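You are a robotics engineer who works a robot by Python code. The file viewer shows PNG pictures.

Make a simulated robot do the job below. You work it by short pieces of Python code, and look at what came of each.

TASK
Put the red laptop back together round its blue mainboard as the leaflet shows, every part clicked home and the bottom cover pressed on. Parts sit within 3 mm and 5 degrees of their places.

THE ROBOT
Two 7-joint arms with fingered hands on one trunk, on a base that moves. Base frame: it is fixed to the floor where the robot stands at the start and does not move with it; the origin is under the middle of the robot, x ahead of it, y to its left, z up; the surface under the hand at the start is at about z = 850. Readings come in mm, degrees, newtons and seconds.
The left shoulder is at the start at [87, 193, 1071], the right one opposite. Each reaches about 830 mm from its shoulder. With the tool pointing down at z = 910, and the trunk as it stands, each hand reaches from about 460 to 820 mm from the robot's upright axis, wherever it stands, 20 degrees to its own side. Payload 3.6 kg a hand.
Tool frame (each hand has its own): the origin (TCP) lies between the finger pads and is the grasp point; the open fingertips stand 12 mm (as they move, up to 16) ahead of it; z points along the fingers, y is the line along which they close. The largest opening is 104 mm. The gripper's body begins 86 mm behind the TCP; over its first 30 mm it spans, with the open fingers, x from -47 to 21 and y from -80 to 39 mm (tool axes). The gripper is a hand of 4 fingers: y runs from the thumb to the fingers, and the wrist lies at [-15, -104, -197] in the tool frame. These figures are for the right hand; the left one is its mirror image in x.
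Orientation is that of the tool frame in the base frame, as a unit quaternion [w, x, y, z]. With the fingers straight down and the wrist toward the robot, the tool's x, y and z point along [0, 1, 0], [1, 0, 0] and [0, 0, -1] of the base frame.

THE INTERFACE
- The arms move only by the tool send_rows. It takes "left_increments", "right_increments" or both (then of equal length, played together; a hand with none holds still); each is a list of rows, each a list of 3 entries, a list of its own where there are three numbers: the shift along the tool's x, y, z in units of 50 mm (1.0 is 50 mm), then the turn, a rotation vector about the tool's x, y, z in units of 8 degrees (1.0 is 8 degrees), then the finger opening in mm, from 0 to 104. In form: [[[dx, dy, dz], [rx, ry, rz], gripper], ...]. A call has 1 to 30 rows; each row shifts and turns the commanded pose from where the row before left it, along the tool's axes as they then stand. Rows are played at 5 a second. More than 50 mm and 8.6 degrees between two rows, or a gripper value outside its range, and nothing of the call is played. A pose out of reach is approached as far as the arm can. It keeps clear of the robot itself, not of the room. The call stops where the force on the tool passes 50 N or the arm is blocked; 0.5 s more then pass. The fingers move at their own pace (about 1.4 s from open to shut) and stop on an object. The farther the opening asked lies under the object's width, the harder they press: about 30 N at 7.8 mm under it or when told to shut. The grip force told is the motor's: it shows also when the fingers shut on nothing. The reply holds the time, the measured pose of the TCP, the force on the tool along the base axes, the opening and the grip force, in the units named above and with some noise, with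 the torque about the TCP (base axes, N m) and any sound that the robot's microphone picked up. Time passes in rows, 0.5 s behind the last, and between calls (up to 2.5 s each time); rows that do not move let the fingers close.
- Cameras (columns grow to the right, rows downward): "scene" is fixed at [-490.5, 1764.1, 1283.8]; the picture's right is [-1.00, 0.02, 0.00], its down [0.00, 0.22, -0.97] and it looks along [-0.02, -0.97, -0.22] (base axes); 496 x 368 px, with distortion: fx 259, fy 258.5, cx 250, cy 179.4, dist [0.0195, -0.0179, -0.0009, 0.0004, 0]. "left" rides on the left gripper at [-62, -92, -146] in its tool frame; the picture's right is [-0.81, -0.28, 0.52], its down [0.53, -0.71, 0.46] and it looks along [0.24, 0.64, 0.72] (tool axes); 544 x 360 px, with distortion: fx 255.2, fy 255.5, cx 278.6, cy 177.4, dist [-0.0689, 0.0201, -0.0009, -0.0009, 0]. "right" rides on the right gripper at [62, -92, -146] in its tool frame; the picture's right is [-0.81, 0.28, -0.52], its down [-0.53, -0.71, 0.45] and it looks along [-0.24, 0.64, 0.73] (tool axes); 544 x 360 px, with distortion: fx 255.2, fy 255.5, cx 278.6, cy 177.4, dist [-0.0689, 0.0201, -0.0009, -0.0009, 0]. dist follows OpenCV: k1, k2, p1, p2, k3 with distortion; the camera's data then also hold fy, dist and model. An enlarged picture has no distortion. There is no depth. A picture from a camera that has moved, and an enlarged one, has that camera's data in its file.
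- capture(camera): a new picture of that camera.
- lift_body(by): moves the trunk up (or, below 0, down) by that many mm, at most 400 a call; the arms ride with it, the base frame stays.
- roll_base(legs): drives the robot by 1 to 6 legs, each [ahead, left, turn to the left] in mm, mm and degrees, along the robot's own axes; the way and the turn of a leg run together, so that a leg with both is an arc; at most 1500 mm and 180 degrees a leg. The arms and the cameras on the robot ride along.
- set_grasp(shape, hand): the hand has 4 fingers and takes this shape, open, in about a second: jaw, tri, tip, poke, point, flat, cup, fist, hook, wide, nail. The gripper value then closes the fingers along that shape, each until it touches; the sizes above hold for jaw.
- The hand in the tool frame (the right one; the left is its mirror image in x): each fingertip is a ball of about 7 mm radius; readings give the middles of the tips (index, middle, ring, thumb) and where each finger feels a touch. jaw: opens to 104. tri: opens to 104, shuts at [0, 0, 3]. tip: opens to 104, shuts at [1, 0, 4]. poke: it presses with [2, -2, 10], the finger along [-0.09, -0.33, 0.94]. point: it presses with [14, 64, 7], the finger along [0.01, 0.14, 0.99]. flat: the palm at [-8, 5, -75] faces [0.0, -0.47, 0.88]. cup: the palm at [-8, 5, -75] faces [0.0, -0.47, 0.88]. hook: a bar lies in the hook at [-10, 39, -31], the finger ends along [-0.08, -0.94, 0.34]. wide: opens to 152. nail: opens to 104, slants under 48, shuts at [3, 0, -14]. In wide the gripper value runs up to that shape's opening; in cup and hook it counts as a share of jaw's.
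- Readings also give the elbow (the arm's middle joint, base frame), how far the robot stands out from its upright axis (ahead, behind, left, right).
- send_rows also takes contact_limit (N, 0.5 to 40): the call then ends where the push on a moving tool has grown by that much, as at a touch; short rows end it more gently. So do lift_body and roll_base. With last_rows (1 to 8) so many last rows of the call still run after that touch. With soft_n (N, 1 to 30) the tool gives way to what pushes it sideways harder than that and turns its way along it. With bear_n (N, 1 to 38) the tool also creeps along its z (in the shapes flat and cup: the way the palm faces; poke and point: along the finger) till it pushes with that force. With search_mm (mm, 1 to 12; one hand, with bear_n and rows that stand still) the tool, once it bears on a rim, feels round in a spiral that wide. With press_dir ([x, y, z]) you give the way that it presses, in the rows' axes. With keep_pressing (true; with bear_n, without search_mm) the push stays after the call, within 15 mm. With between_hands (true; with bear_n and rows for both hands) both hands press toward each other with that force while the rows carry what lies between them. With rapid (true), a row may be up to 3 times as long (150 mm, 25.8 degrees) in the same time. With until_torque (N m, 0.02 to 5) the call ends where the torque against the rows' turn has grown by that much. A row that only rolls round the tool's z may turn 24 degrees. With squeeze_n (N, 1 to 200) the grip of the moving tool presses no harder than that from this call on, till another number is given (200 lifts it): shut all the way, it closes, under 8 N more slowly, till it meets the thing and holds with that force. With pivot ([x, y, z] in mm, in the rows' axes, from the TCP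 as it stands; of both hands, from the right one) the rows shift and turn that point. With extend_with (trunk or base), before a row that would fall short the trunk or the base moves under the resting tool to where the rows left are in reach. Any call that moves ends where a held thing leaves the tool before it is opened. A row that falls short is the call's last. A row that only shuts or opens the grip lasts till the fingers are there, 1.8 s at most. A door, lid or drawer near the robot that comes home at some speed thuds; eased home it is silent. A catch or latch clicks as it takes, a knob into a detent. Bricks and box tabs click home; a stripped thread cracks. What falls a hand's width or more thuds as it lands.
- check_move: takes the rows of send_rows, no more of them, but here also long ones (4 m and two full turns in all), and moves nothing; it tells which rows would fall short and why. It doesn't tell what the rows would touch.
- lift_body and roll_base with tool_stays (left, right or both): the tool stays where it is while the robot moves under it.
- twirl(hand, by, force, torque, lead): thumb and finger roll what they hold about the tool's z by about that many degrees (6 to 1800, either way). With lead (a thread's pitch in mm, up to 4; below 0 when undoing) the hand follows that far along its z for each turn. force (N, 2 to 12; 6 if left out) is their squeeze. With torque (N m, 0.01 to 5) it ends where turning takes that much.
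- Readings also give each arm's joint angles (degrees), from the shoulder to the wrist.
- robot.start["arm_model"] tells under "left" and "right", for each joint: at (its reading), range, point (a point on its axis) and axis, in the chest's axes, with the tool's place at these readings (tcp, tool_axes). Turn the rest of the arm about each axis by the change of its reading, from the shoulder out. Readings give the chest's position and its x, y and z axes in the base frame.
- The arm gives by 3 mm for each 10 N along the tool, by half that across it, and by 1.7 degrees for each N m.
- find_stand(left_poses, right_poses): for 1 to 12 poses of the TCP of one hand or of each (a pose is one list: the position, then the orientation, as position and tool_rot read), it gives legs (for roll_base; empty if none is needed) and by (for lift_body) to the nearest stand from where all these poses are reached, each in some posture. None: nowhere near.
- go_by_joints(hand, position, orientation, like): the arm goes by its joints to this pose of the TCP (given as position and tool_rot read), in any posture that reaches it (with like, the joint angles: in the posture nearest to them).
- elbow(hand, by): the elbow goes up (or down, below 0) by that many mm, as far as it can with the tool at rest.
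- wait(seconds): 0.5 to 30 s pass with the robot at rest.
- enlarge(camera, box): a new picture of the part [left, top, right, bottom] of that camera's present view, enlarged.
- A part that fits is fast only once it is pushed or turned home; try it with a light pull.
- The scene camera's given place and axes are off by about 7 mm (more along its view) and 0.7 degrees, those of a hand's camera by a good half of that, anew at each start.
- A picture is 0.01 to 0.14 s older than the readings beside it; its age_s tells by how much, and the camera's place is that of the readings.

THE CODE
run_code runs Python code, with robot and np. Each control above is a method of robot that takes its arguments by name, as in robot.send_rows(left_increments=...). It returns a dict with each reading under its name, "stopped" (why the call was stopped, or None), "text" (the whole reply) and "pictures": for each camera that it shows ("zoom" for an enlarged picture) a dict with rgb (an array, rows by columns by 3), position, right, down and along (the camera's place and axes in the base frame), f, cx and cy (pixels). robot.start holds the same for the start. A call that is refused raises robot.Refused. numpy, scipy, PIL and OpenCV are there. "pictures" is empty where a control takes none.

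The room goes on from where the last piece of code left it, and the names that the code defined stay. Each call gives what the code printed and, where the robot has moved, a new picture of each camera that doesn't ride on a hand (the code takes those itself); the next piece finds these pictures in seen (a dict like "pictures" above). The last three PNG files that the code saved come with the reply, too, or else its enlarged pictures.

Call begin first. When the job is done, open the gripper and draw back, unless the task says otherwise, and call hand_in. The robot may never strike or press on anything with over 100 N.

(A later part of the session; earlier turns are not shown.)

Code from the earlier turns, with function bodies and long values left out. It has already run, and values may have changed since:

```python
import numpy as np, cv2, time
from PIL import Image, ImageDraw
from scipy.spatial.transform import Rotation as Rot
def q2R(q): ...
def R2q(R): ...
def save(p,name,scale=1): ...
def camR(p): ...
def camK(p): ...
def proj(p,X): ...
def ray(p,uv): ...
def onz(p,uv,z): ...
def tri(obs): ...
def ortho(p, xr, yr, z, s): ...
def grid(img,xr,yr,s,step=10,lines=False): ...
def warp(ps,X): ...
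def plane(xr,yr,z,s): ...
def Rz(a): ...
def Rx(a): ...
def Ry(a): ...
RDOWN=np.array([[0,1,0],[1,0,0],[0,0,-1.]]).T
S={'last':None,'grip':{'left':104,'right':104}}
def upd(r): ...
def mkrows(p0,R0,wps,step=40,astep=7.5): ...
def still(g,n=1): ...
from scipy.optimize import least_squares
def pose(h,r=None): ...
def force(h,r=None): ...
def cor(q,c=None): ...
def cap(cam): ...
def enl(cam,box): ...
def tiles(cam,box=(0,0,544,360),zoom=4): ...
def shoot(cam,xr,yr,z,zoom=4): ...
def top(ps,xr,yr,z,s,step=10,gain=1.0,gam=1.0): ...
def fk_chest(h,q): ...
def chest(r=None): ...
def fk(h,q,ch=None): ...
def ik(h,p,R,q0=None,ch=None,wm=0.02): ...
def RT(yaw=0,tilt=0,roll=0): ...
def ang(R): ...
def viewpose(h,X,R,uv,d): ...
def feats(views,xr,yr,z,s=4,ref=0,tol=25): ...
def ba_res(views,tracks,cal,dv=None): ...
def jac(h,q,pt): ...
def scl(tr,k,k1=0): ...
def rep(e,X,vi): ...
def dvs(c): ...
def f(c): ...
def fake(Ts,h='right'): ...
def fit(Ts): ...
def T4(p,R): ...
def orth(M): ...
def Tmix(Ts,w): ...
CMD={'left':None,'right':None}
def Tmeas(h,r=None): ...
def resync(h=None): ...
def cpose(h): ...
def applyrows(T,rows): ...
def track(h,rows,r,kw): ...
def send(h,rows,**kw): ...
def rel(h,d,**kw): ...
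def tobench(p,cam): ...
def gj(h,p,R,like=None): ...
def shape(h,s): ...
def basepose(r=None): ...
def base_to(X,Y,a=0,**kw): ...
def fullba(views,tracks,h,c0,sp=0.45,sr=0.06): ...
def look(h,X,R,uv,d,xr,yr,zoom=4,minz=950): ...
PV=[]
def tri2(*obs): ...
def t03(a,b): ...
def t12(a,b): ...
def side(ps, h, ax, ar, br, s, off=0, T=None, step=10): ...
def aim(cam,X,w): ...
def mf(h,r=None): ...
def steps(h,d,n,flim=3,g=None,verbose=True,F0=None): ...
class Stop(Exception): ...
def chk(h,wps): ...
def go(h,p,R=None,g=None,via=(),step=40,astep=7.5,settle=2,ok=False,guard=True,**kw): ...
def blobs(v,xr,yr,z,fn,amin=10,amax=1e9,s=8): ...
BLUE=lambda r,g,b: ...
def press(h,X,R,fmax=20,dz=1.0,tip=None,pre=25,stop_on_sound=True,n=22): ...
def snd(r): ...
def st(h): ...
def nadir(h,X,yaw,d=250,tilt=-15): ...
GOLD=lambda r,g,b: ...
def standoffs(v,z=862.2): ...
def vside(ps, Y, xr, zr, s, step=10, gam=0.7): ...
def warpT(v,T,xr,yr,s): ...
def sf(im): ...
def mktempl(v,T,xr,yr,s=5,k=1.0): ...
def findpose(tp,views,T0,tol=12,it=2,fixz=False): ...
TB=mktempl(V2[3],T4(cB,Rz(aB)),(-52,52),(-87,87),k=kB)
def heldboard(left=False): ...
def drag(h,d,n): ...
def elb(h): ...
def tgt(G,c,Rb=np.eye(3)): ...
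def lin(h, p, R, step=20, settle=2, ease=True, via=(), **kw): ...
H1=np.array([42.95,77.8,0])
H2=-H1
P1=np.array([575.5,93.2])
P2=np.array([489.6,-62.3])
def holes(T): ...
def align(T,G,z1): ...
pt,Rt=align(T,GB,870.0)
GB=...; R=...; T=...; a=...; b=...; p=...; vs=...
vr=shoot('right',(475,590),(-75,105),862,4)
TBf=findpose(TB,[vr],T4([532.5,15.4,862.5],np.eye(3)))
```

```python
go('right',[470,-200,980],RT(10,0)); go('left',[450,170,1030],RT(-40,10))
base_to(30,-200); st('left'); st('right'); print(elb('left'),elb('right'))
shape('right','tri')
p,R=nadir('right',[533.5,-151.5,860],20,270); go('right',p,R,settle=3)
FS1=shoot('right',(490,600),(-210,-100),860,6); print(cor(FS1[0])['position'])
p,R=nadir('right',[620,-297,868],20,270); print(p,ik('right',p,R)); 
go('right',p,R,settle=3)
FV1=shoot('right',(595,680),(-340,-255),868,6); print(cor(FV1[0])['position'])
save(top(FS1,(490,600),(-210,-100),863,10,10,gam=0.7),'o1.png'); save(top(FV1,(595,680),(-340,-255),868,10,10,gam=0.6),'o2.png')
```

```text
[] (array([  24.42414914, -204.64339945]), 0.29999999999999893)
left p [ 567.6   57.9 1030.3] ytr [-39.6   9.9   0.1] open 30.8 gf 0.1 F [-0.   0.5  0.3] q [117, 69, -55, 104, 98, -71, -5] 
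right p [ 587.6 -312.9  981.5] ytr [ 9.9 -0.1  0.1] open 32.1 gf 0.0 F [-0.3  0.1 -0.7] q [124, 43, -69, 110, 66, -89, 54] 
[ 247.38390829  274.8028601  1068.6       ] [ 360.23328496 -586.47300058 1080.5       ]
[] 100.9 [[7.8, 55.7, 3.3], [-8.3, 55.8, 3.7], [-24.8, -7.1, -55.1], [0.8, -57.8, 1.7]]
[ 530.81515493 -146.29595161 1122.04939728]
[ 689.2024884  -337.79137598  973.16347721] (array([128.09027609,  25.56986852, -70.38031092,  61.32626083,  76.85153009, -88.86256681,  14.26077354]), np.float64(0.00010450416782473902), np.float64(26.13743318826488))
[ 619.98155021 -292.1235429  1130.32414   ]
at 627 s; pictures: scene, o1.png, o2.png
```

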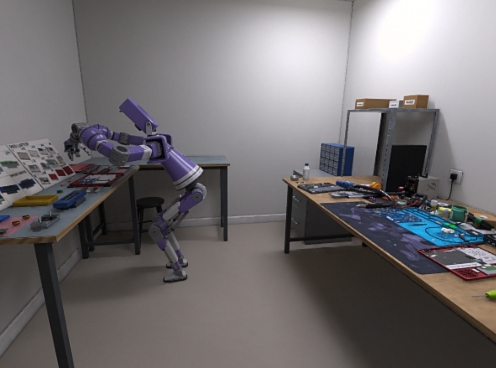

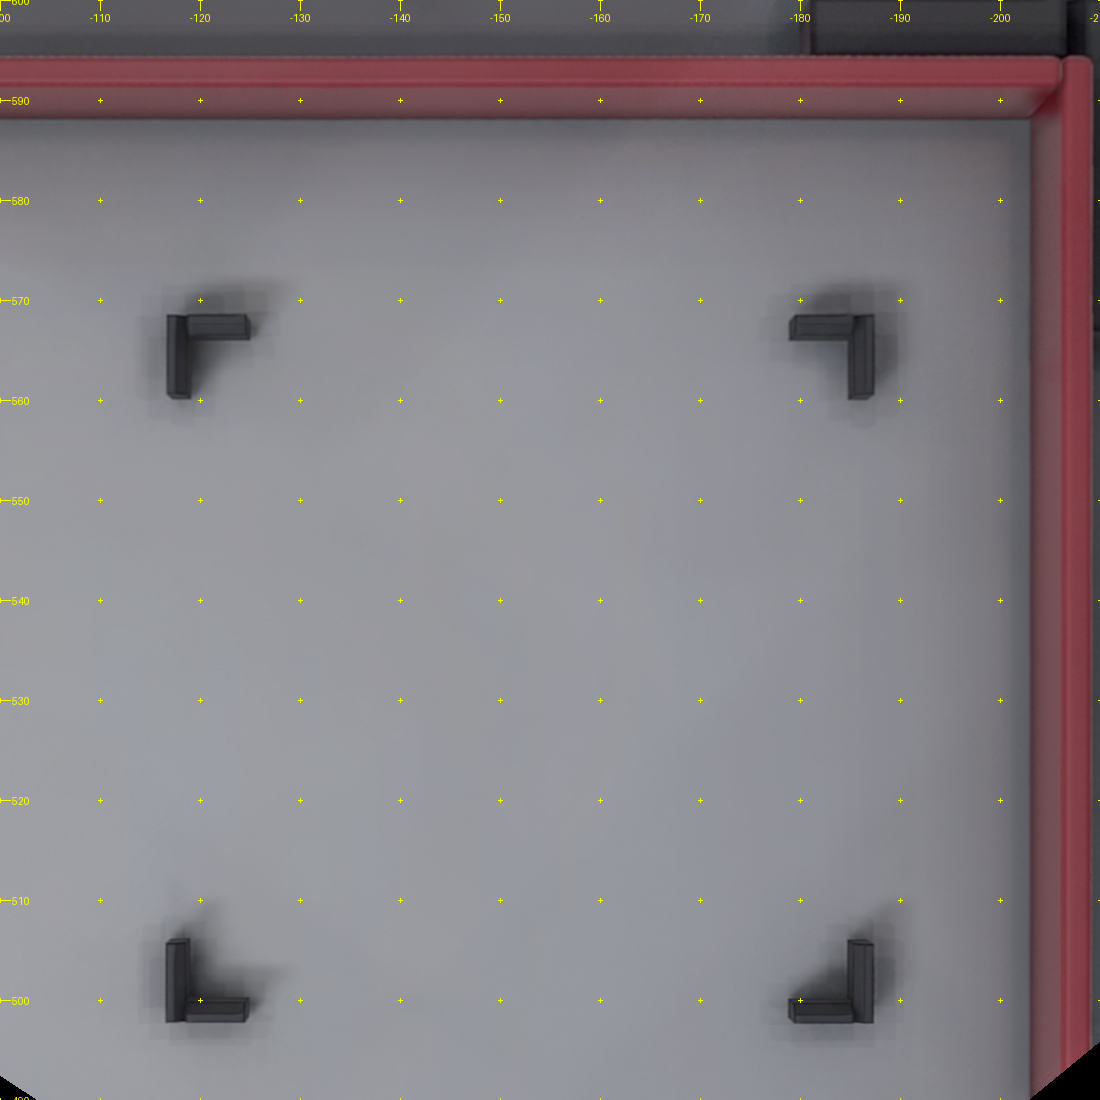

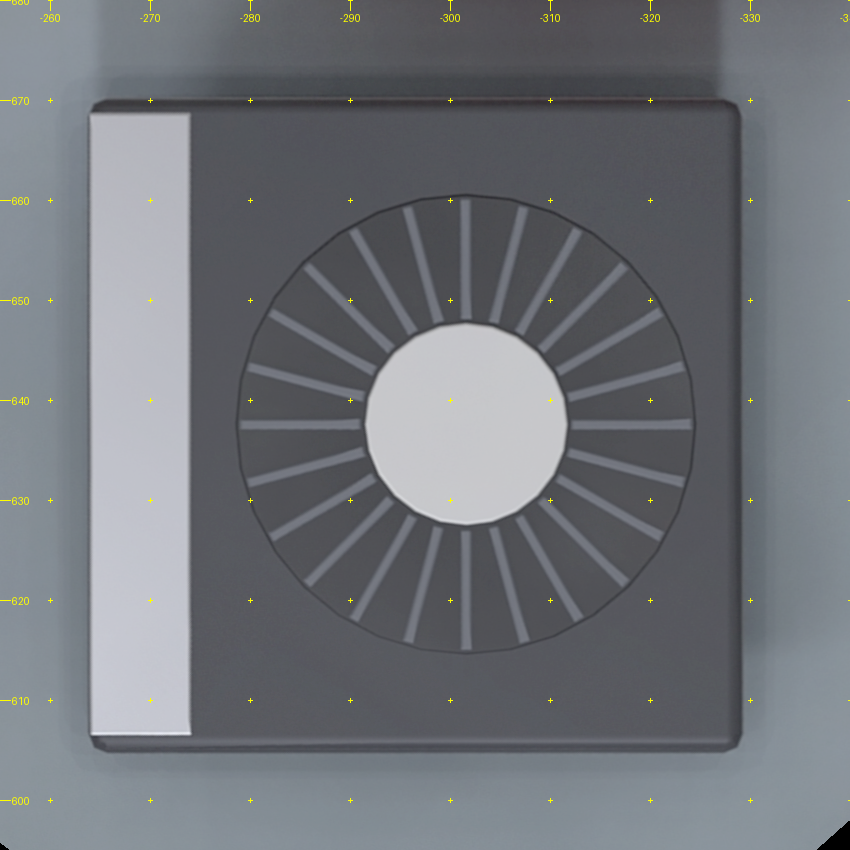

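```python
lib9 = r'''
def gr(im): return np.sqrt(cv2.GaussianBlur(im.astype(np.float32),(0,0),0.8)+4)
def mktempl2(v,T,xr,yr,s=6,mask=None,n=80,half=2.0,q=0.04):
    m=6; xr2=(xr[0]-m,xr[1]+m); yr2=(yr[0]-m,yr[1]+m); im=warpT(v,T,xr2,yr2,s); g=gr(im)
    P=plane(xr2,yr2,0,s); M=(P[...,0]>xr[0])&(P[...,0]<xr[1])&(P[...,1]>yr[0])&(P[...,1]<yr[1])
    if mask is not None: M&=mask(P[...,0],P[...,1])
    pts=cv2.goodFeaturesToTrack(g.mean(2),n,q,int(2*s),mask=M.astype(np.uint8),blockSize=int(1.2*s)).reshape(-1,2).astype(int)
    return dict(xr=xr2,yr=yr2,s=s,g=g,im=im,pts=pts,h=int(half*s))
def findpose2(tp,views,T0,rad=(3.5,1.2,0.8),mode='full',thr=0.75,verbose=True):
    T=T0.copy(); xr,yr,s,h=tp['xr'],tp['yr'],tp['s'],tp['h']
    W6={'full':np.ones(6),'level':np.array([1,1,1,0,0,1.]),'plane':np.array([1,1,0,0,0,1.])}[mode]
    for rd in rad:
        obs=[]; r=int(rd*s)
        for v in views:
            g=gr(warpT(v,T,xr,yr,s)); A=[]; B=[]
            for u,w in tp['pts']:
                t=tp['g'][w-h:w+h+1,u-h:u+h+1]; a0,b0=max(w-h-r,0),max(u-h-r,0); sr=g[a0:w+h+r+1,b0:u+h+r+1]
                c=cv2.matchTemplate(sr,t,cv2.TM_CCOEFF_NORMED); _,mx,_,(j,i)=cv2.minMaxLoc(c)
                if mx<thr or i in(0,c.shape[0]-1) or j in(0,c.shape[1]-1): continue
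                di=0.5*(c[i-1,j]-c[i+1,j])/(c[i-1,j]-2*mx+c[i+1,j]-1e-9); dj=0.5*(c[i,j-1]-c[i,j+1])/(c[i,j-1]-2*mx+c[i,j+1]-1e-9)
                A.append([xr[1]-w/s,yr[1]-u/s]); B.append([xr[1]-(a0+i+di+h)/s,yr[1]-(b0+j+dj+h)/s])
            if len(A)<3: continue
            A=np.float32(A); B=np.float32(B); M,inl=cv2.estimateAffinePartial2D(A,B,method=cv2.RANSAC,ransacReprojThreshold=max(0.5,rd*0.3)); inl=inl.ravel()>0
            o=cor(v[0])['position']; W=np.c_[B[inl],np.zeros(inl.sum())]@T[:3,:3].T+T[:3,3]-o; W/=np.linalg.norm(W,axis=1)[:,None]
            obs.append((np.c_[A[inl],np.zeros(inl.sum())],o,W))
        if not obs: print('  no match'); return None
        def mk(x): x=x[:6]*W6; return T4(T[:3,3]+x[:3],Rot.from_rotvec(np.radians(x[3:6])).as_matrix()@T[:3,:3])
        def f(x):
            M=mk(x); out=[]
            for i,(A,o,W) in enumerate(obs):
                dd=x[6+3*i:9+3*i]; out.append(np.cross(A@M[:3,:3].T+M[:3,3]-o-dd,W).ravel()); out.append(dd*0.15)
            return np.concatenate(out+[x[:6]*np.array([.002,.002,.02,.01,.01,.002])])
        s_=least_squares(f,np.zeros(6+3*len(obs)),loss='soft_l1',f_scale=0.15); T=mk(s_.x)
    if verbose: print('  n',[len(o[0]) for o in obs],'rms',np.sqrt((s_.fun**2).mean()).round(3),'pos',T[:3,3].round(2),'ypr',Rot.from_matrix(T[:3,:3]).as_euler('ZYX',degrees=True).round(2),'camshift',s_.x[6:].round(1))
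    return T
def shootT(cam,T,tp,zoom=5):
    C=np.array([[x,y,0] for x in tp['xr'] for y in tp['yr']])@T[:3,:3].T+T[:3,3]
    return shoot(cam,(C[:,0].min(),C[:,0].max()),(C[:,1].min(),C[:,1].max()),T[2,3],zoom)
def held(h,tp,G,other=False,**kw):
    T0=CMD[h]@G; vs=[shootT(h,T0,tp,4)]
    if other: vs.append(shootT('left' if h=='right' else 'right',T0,tp,6))
    T=findpose2(tp,vs,T0,**kw)
    if T is None: return None,G,vs
    G=np.linalg.inv(vs[0][0]['T'])@T; print('  in hand',G[:3,3].round(2),Rot.from_matrix(RDOWN@G[:3,:3]).as_euler('ZYX',degrees=True).round(2))
    return T,G,vs
'''
open('lib9.py','w').write(lib9); exec(lib9)
TF0=T4([637.5,-296.6,868.0],Rz(90.05))
TF=mktempl2(FV1,TF0,(-30,30),(-32,32),half=2.5); print(len(TF['pts']))
findpose2(TF,[PV[0]],TF0); findpose2(TF,[PV[3]],TF0); findpose2(TF,[PV[0],PV[3],FV1],TF0)
print(ik('right',np.array([637.5,-296.6,870]),RT(90)))
go('right',[630,-296.6,930],RT(90),g=80); go('right',[637.5,-296.6,900],settle=3); st('right'); print(S['last']['right_fingertips'])
v=shootT('right',TF0,TF); T=findpose2(TF,[v],TF0)
save(cap('right'),'r.png',2)
```

```text
50
  n [50] rms 0.06 pos [ 638.   -296.52  868.94] ypr [89.81  0.33  0.11] camshift [ 0.  0. -0.]
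  n [49] rms 0.053 pos [ 637.   -296.66  869.05] ypr [89.99  0.37 -0.35] camshift [-0.  0.  0.]
  n [11, 49, 50] rms 0.044 pos [ 637.64 -296.57  868.24] ypr [90.    0.34 -0.35] camshift [-0.7 -0.2  0.2  0.5  0.2 -0.7  0.1  0.   0.3]
(array([109.87687143,  28.90403278, -60.43391775,  65.44857314,  99.82932618, -84.16372759, -56.91553238]), np.float64(0.00038548454211091845), np.float64(30.836272411388364))
right p [ 637.1 -296.8  898.6] ytr [90.2 -0.1 -0.2] open 82.4 gf 0.0 F [-0.2 -0.1 -0.4] q [112, 29, -60, 65, 100, -86, -56] 
[[8.7, 46.8, 4.1], [-8.6, 47.1, 4.2], [-24.8, -7.1, -55.1], [0.3, -47.7, 3.2]]
  n [45] rms 0.058 pos [ 637.6  -295.29  868.65] ypr [89.92  0.08  0.26] camshift [ 0.  0. -0.]
at 632 s; pictures: scene, r.png
```

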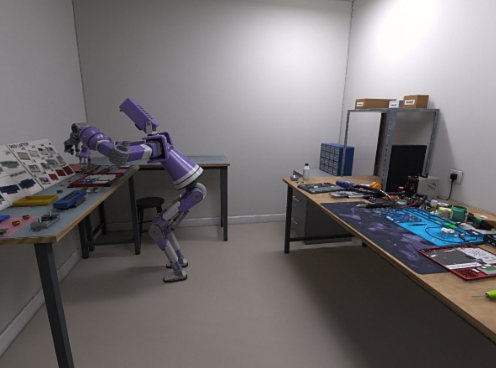

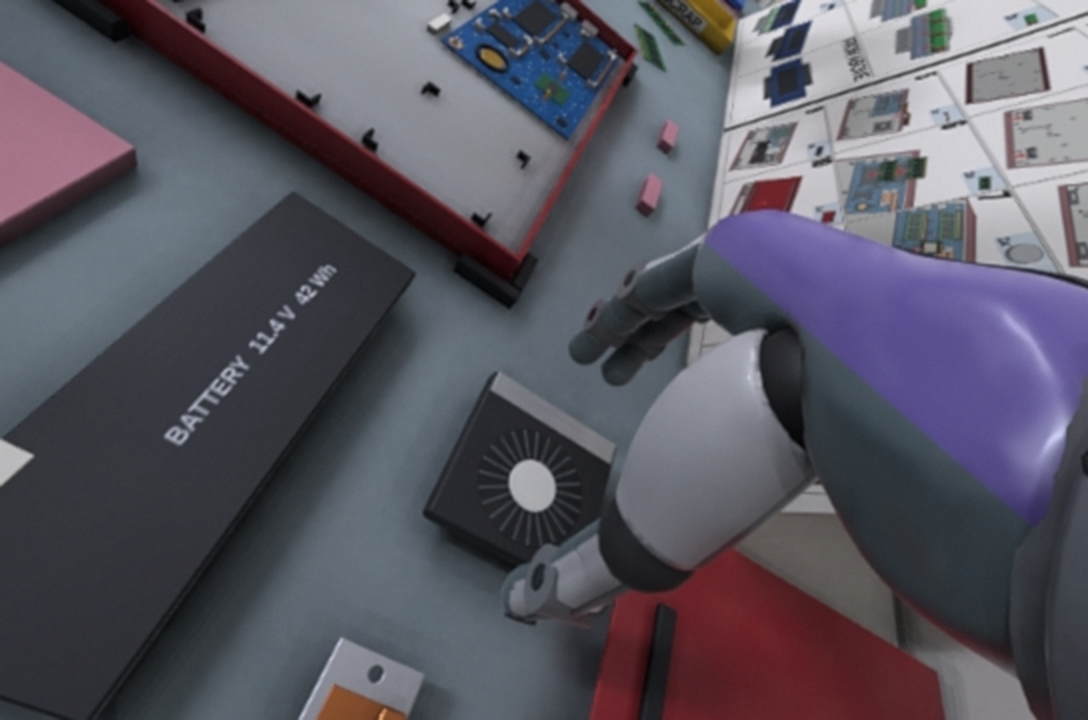

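```python
go('right',[637.5,-296.3,869.3],RT(90,0.5),step=10,settle=3); st('right')
send('right',still(70,2)); r=send('right',still(54,5),squeeze_n=10); st('right')
GF=np.linalg.inv(CMD['right'])@TF0
T,GF,vs=held('right',TF,GF)
r=lin('right',cpose('right')[0]+[0,0,10],cpose('right')[1],step=4); st('right')
T,GF,vs=held('right',TF,GF)
save(cap('right'),'r.png',2)
```

```text
right p [ 636.8 -296.7  868.4] ytr [90.3  0.5 -0. ] open 82.4 gf 0.1 F [0.1 0.1 0.1] q [109, 28, -59, 65, 99, -84, -58] 
right p [ 636.8 -296.7  868.5] ytr [90.3  0.5  0.1] open 61.6 gf 9.7 F [0.  0.1 0.1] q [109, 29, -59, 65, 99, -84, -58] [[8.6, 32.4, 4.3], [-8.7, 32.0, 4.0], None, [0.1, -34.4, 3.8]]
  n [40] rms 0.048 pos [ 637.37 -296.83  869.14] ypr [90.21  0.35 -0.8 ] camshift [-0. -0.  0.]
  in hand [-0.47 -0.44  0.03] [ 0.07  0.86 -0.85]
right p [ 638.5 -296.5  878.5] ytr [90.2  0.5 -0. ] open 61.6 gf 10.7 F [-0.3 -0.  -0.2] q [110, 28, -59, 64, 100, -85, -57] [[8.9, 31.7, 3.6], [-7.9, 31.6, 3.8], None, [0.0, -33.8, 3.1]]
  n [40] rms 0.046 pos [ 638.02 -296.95  879.04] ypr [90.23  0.35 -1.2 ] camshift [ 0.  0. -0.]
  in hand [-0.45 -0.43  0.07] [ 0.1   0.84 -1.23]
at 638 s; pictures: scene, r.png
```

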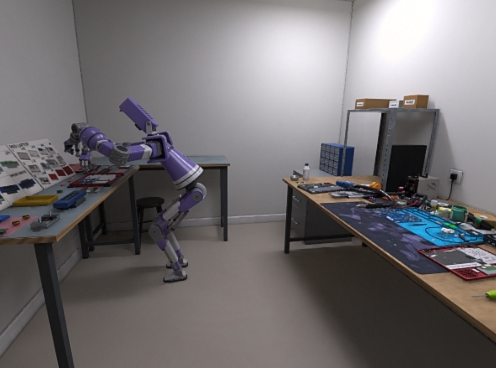

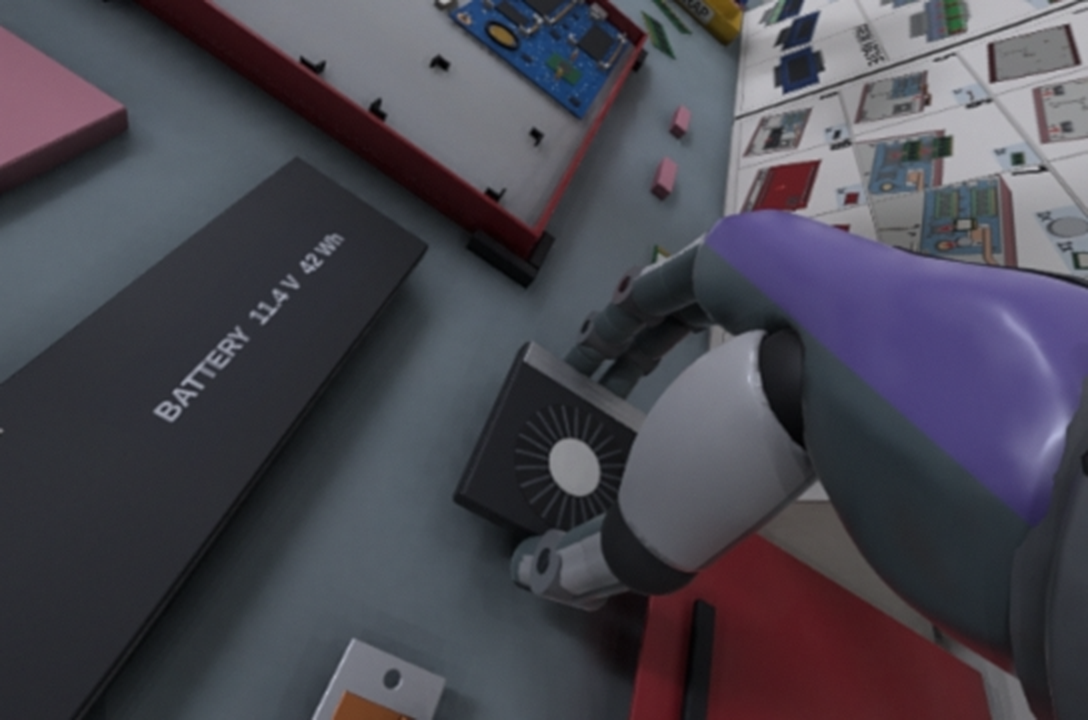

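```python
r=lin('right',cpose('right')[0]+[0,0,25],cpose('right')[1],step=15,settle=1)
pt,Rt=tgt(GF,[533.4,-151.8,900]); print(pt,ang(Rt),ik('right',pt,Rt)[1:])
r=lin('right',pt,Rt,step=30); st('right')
R=RT(-65,20); p=viewpose('left',[533,-152,865],R,(400,170),330); print(p); go('left',p,R,settle=3)
T,GF,vs=held('right',TF,GF,True)
pt,Rt=tgt(GF,[533.4,-151.8,876.5]); r=lin('right',pt,Rt,step=10,settle=3); st('right')
T,GF,vs=held('right',TF,GF,True)
def overlay(img,xr,yr,s,segs,col=(0,255,0)):
    im=Image.fromarray(img); d=ImageDraw.Draw(im)
    for poly in segs: d.line([((yr[1]-y)*s,(xr[1]-x)*s) for x,y in poly],fill=col,width=1)
    return np.asarray(im)
def rect(cx,cy,a,b,yaw=0):
    return [tuple(np.array([cx,cy])+Rz(yaw)[:2,:2]@np.array([u*a/2,w*b/2])) for u,w in ((1,1),(1,-1),(-1,-1),(-1,1),(1,1))]
xr=(488,582); yr=(-198,-106)
save(np.hstack([overlay(top(v,xr,yr,859.3,7.5,10,gam=0.7),xr,yr,7.5,[rect(533.4,-151.8,70.2,70.2)]) for v in (shoot('right',xr,yr,860,5),shoot('left',xr,yr,860,6))]),'o1.png')
```

```text
[ 533.8247242  -151.35517867  900.08882068] [-0.11798594  0.83461066  1.23114028] (np.float64(0.00045582880946360853), np.float64(23.788069124077225))
right p [ 535.1 -152.4  900.7] ytr [-0.2  0.8  1. ] open 60.8 gf 10.3 F [-0.2  0.   0.2] q [114, 16, -74, 112, 46, -104, 84] [[8.7, 32.2, 4.8], [-9.0, 31.6, 4.2], None, [0.3, -34.8, 2.2]]
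[584.92129372  -5.75397952 973.0485411 ]
  n [40, 43] rms 0.058 pos [ 533.35 -151.64  901.  ] ypr [-0.36 -0.31  1.02] camshift [-0.4  0.6  0.5  0.4 -0.6 -0.5]
  in hand [ 0.28 -0.94 -0.48] [-0.24  0.53 -0.09]
right p [ 533.7 -151.6  875.8] ytr [-0.1  0.7  0.1] open 61.0 gf 10.3 F [ 0.2  0.2 -0.3] q [112, 16, -77, 112, 44, -103, 85] [[8.4, 31.5, 3.7], [-8.1, 31.5, 4.0], None, [0.8, -34.4, 3.2]]
  n [39, 47] rms 0.048 pos [ 533.44 -151.4   876.79] ypr [-0.31 -0.21  0.09] camshift [-0.1  0.6  0.6  0.1 -0.6 -0.6]
  in hand [ 0.4  -0.8  -0.74] [-0.33  0.43 -0.01]
at 646 s; pictures: scene, o1.png
```

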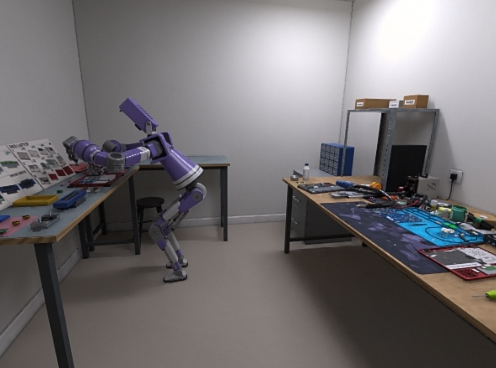

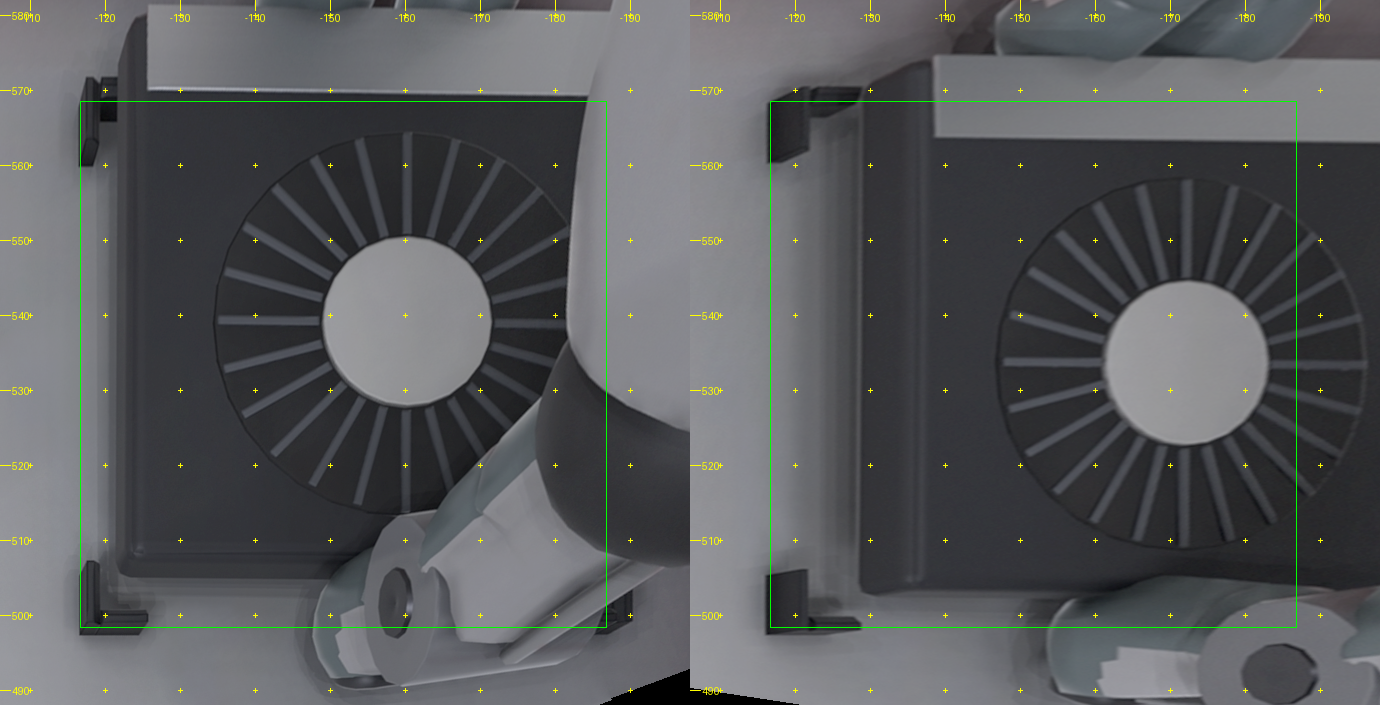

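```python
p,R=cpose('right'); go('right',p+[-0.4,-0.3,-1.5],Rz(0.3)@R,step=2)
steps('right',[0,0,-1],7,flim=3); st('right')
T,GF,vs=held('right',TF,GF,True)
save(np.hstack([top(v,xr,yr,864,7.5,10,gam=0.7) for v in (shoot('right',xr,yr,860,5),shoot('left',xr,yr,860,6))]),'o1.png')
```

```text
cmd [ 534.1 -152.2  873.6] meas [ 534.5 -151.5  873.5] F [ 0.2 -0.3 -0.3] op 60.7
 cmd [ 534.1 -152.2  872.6] meas [ 534.7 -152.4  873.1] F [-0.2 -0.3  0.1] op 60.7
 cmd [ 534.1 -152.2  871.6] meas [ 534.6 -151.6  872.5] F [-0.3  0.1  0.4] op 61.1
 cmd [ 534.1 -152.2  870.6] meas [ 535.  -152.3  870.4] F [0.  1.2 2.1] op 61.2
 cmd [ 534.1 -152.2  869.6] meas [ 535.3 -152.1  869.9] F [-0.2  1.1  3.1] op 61.1
right p [ 535.3 -152.1  869.9] ytr [0.3 0.6 0.2] open 61.1 gf 9.8 F [-0.1  1.3  2.6] q [112, 16, -77, 112, 43, -102, 85] [[8.7, 32.3, 4.3], [-9.1, 32.3, 2.7], None, [1.5, -36.1, 5.3]]
  n [40, 43] rms 0.049 pos [ 533.45 -151.98  871.57] ypr [ 0.02 -0.08 -2.71] camshift [-0.6  0.4  0.7  0.6 -0.4 -0.7]
  in hand [ 0.02 -1.49 -0.79] [-0.3   0.51 -2.85]
at 653 s; pictures: scene, o1.png
```

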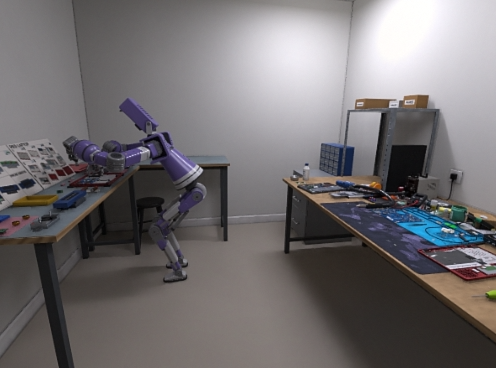

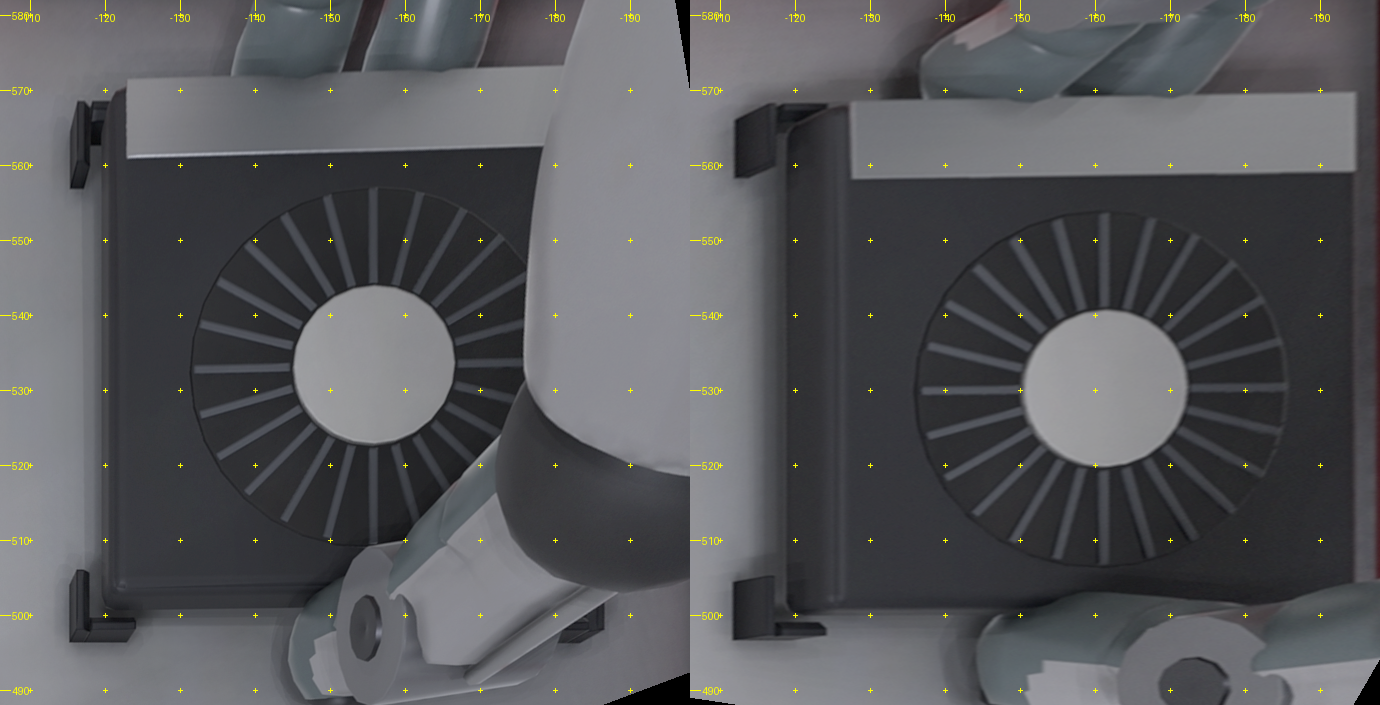

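```python
p,R=cpose('right'); go('right',p+[-0.6,1.3,2.0],R,step=2,ok=True); st('right')
steps('right',[0,0,-1],3,flim=3.0,F0=np.zeros(3)); st('right')
T,GF,vs=held('right',TF,GF,True)
save(np.hstack([top(v,xr,yr,864,7.5,10,gam=0.7) for v in (shoot('right',xr,yr,860,5),shoot('left',xr,yr,860,6))]),'o1.png')
```

```text
right p [ 534.8 -151.3  871.1] ytr [0.3 0.6 0.2] open 61.1 gf 9.7 F [ 0.7 -0.2 -0.6] q [112, 16, -77, 112, 44, -102, 85] [[9.0, 31.9, 4.3], [-9.1, 31.7, 5.0], None, [0.0, -34.2, 3.1]]
 cmd [ 533.7 -150.9  870.5] meas [ 534.9 -151.   870.6] F [ 0.5 -0.1  0.8] op 61.1
 cmd [ 533.7 -150.9  869.5] meas [ 533.5 -150.7  870.6] F [ 0.4 -0.   2.2] op 60.9
 cmd [ 533.7 -150.9  868.5] meas [ 533.6 -150.8  870.5] F [ 0.1 -0.5  4.6] op 60.9
right p [ 533.6 -150.8  870.5] ytr [0.5 0.5 0.3] open 60.9 gf 10.2 F [ 0.1 -0.5  4.6] q [112, 16, -77, 111, 44, -102, 85] [[8.9, 33.2, 5.0], [-8.9, 32.2, 4.1], None, [0.8, -37.1, 5.9]]
  n [37, 49] rms 0.052 pos [ 532.38 -150.91  871.65] ypr [ 0.54  0.17 -1.81] camshift [ 0.1  0.4  0.6 -0.1 -0.4 -0.6]
  in hand [-0.11 -0.93 -0.9 ] [ 0.07  0.6  -2.02]
at 656 s; pictures: scene, o1.png
```

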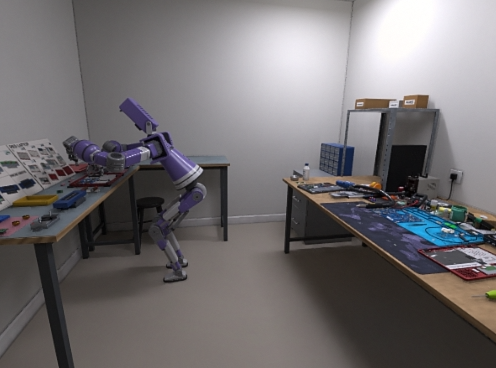

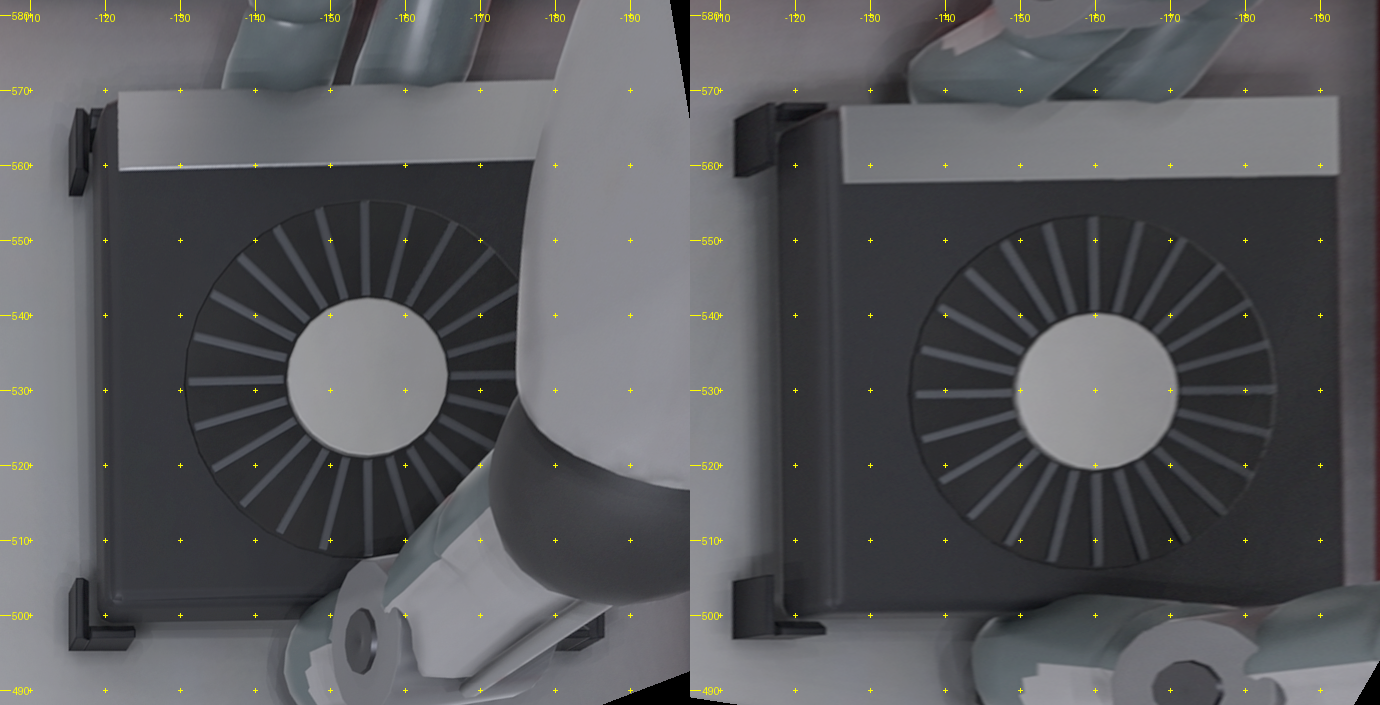

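```python
rel('right',[0,0,2],ok=True,settle=1); send('right',still(72,4)); rel('right',[0,0,25],step=8,ok=True)
T0=T4([533.2,-151.5,867.5],np.eye(3))
vs=[shootT('right',T0,TF,4),shootT('left',T0,TF,6)]; T=findpose2(TF,vs,T0)
save(np.hstack([top(v,xr,yr,864,7.5,10,gam=0.7) for v in (shoot('right',xr,yr,860,5),shoot('left',xr,yr,860,6))]),'o1.png')
```

```text
n [44, 40] rms 0.07 pos [ 533.04 -151.14  868.12] ypr [ 0.04 -0.17 -0.39] camshift [-0.4  0.3  0.7  0.4 -0.3 -0.7]
at 660 s; pictures: scene, o1.png
```

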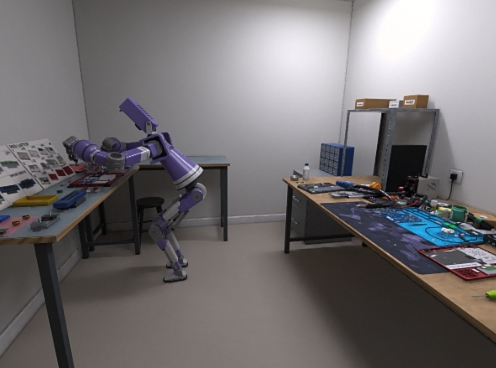

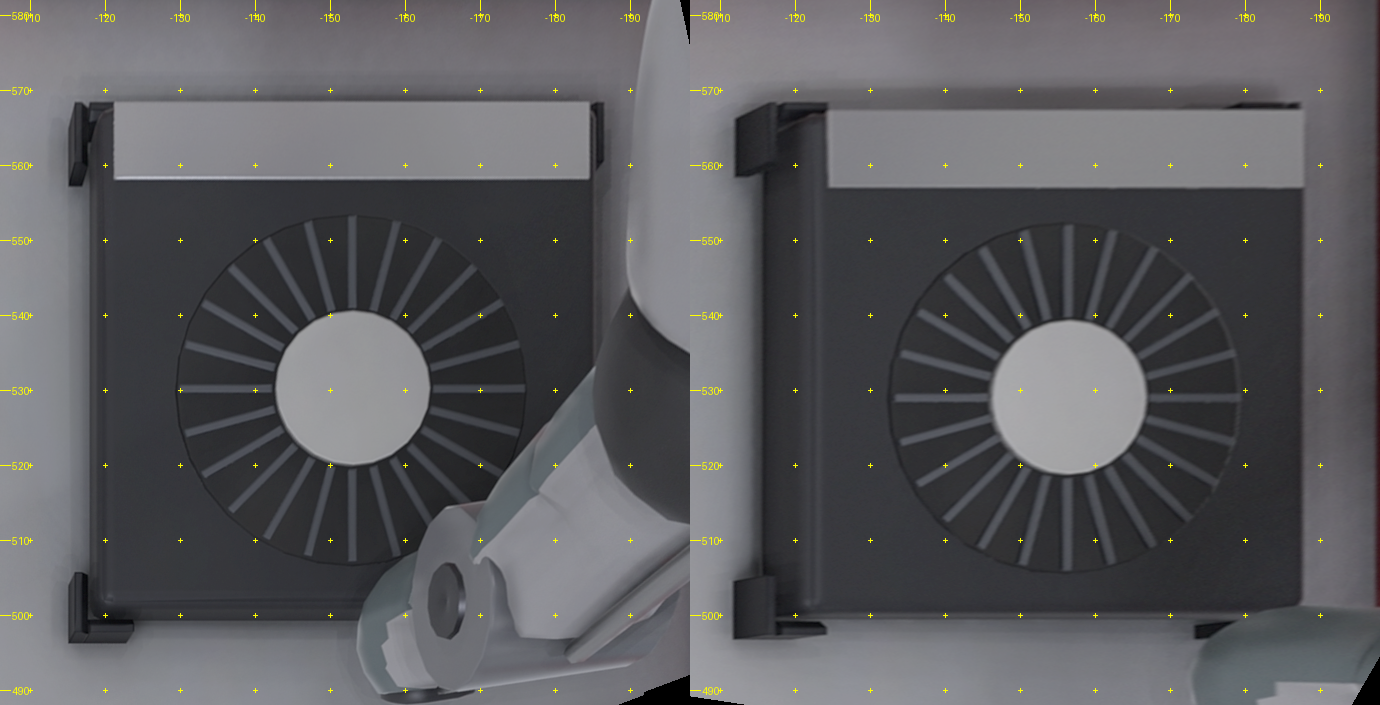

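```python
rel('right',[0,0,20]); shape('right','poke')
print(press('right',[532,-151.3,868.5],RT(0),fmax=15,tip=[3.5,2,11.5]))
go('right',[520,-280,960],RT(0))
```

```text
[] 0.1 [[1.2, 4.7, 4.4], [-9.4, -3.0, -42.0], [-24.3, -6.7, -49.5], [9.6, -0.4, -37.6]]
  z 870.4/870.1 [0.2 0.2 0. ]  
  z 869.4/869.1 [ 0.3  0.5 -0.3]  
  z 868.4/868.4 [ 0.3 -0.3 -0.3]  
  z 867.4/868.4 [ 0.3 -0.  -0.1]  
  z 866.4/867.2 [0.4 0.2 2. ] ['heard: snap'] [4.5, 4.5, 10.8]
True
at 671 s; pictures: scene
```

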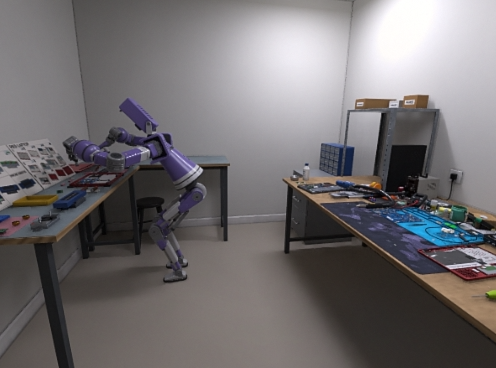

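```python
p,R=nadir('right',[600,-450,868],5,270); print(p,ik('right',p,R)[1:]); go('right',p,R,settle=3)
HV1=shoot('right',(585,655),(-560,-360),867,6); print(cor(HV1[0])['position'])
HV2=look('right',[620,-460,865],RT(0,35),(170,170),290,(585,655),(-560,-360),zoom=6,minz=915); print(HV2 and cor(HV2[0])['position'])
ims=[top(HV1,(585,655),(-560,-360),867,7,10,gam=0.7)]
if HV2: ims.append(top(HV2,(585,655),(-560,-360),867,7,10,gam=0.7))
save(np.vstack(ims),'o1.png'); print(elb('right'))
```

```text
[ 656.28688581 -507.31236551  973.16347721] (np.float64(0.00024631508078311483), np.float64(24.801505060230966))
[ 598.85416484 -444.59663376 1131.28356761]
look [ 517. -553.  918.] ik 0.0 6
[ 362.86050272 -486.36323691  980.69892334]
[  72.73919947 -701.61899836 1087.5       ]
at 676 s; pictures: scene, o1.png
```

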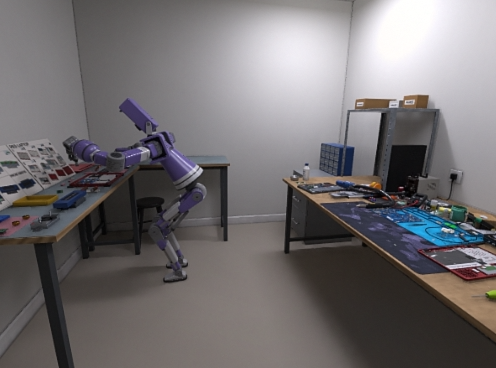

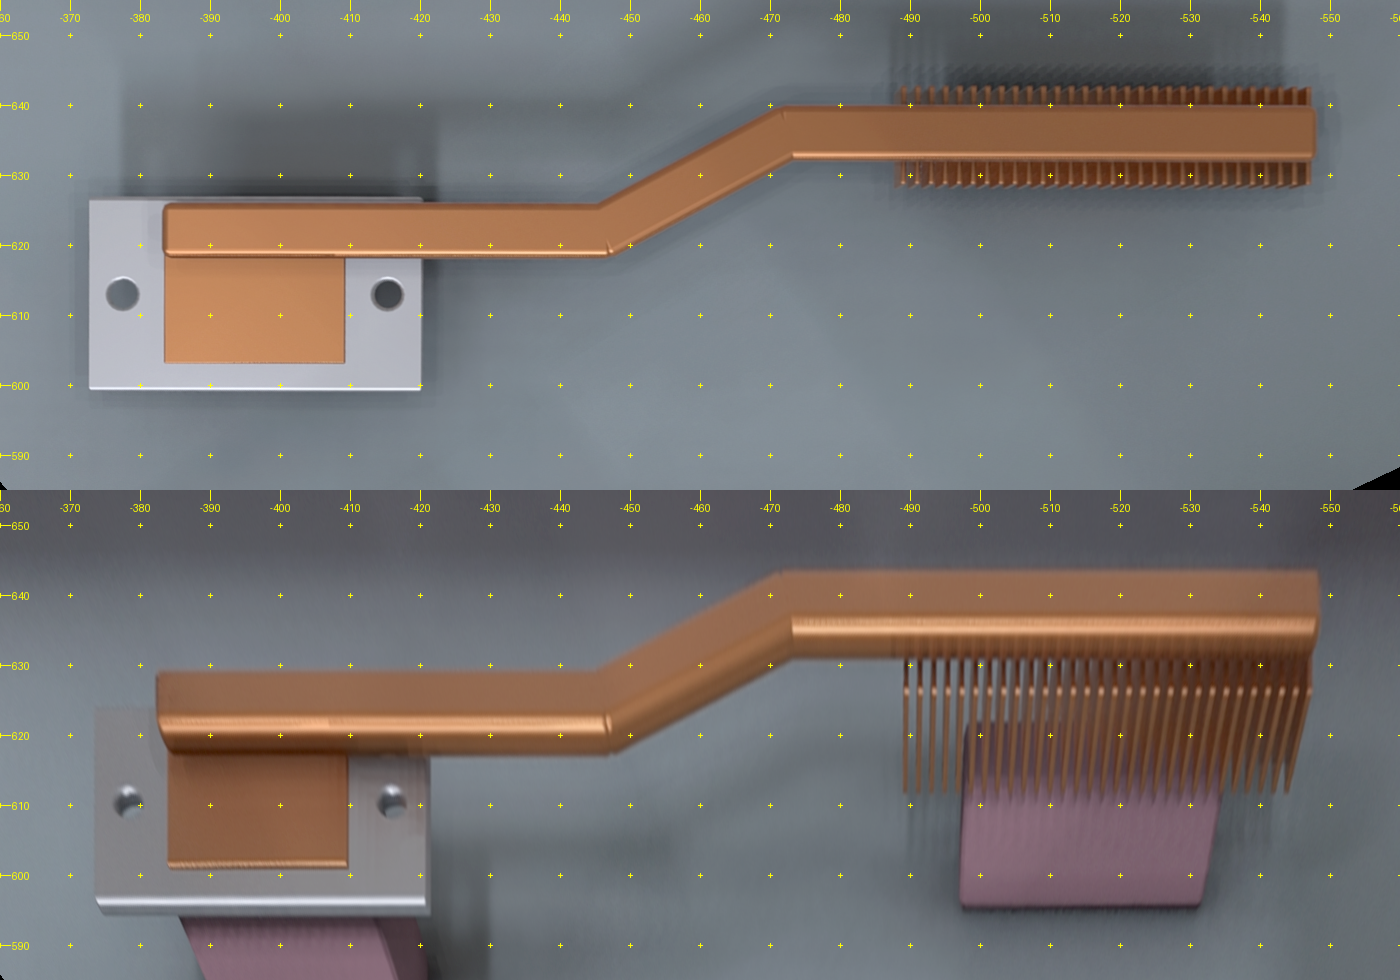

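```python
go('right',[540,-450,980],RT(0,10))
go('left',[520,160,1030],RT(-50,10))
p,R=nadir('right',[545,-30,863],20,250); print(p,ik('right',p,R)[1:]); go('right',p,R,settle=3)
BN=shoot('right',(478,592),(-75,105),863,6); print(cor(BN[0])['position'])
TBn=findpose(TB,[BN],T4([532.7,15.3,862.1],np.eye(3)))
im=warpT([cor(p) for p in BN],TBn,(-52,52),(-87,5),13); save(grid((255*(im/255.)**0.7).astype(np.uint8),(-52,52),(-87,5),13,5),'o1.png')
print(np.linalg.inv(TBn)@np.r_[cor(BN[0])['position'],1])
```

```text
[614.2024884  -70.79137598 948.16347721] (np.float64(0.001271165585767985), np.float64(19.26007599185898))
[ 543.26354828  -25.26915626 1106.17956782]
  matches [186] rms 0.052 pos [532.37  16.04 862.22] ypr [-0.22 -0.11  0.12] camshift [ 0. -0. -0.]
[ 11.52893747 -40.76838348 244.0203466    1.        ]
at 681 s; pictures: scene, o1.png
```

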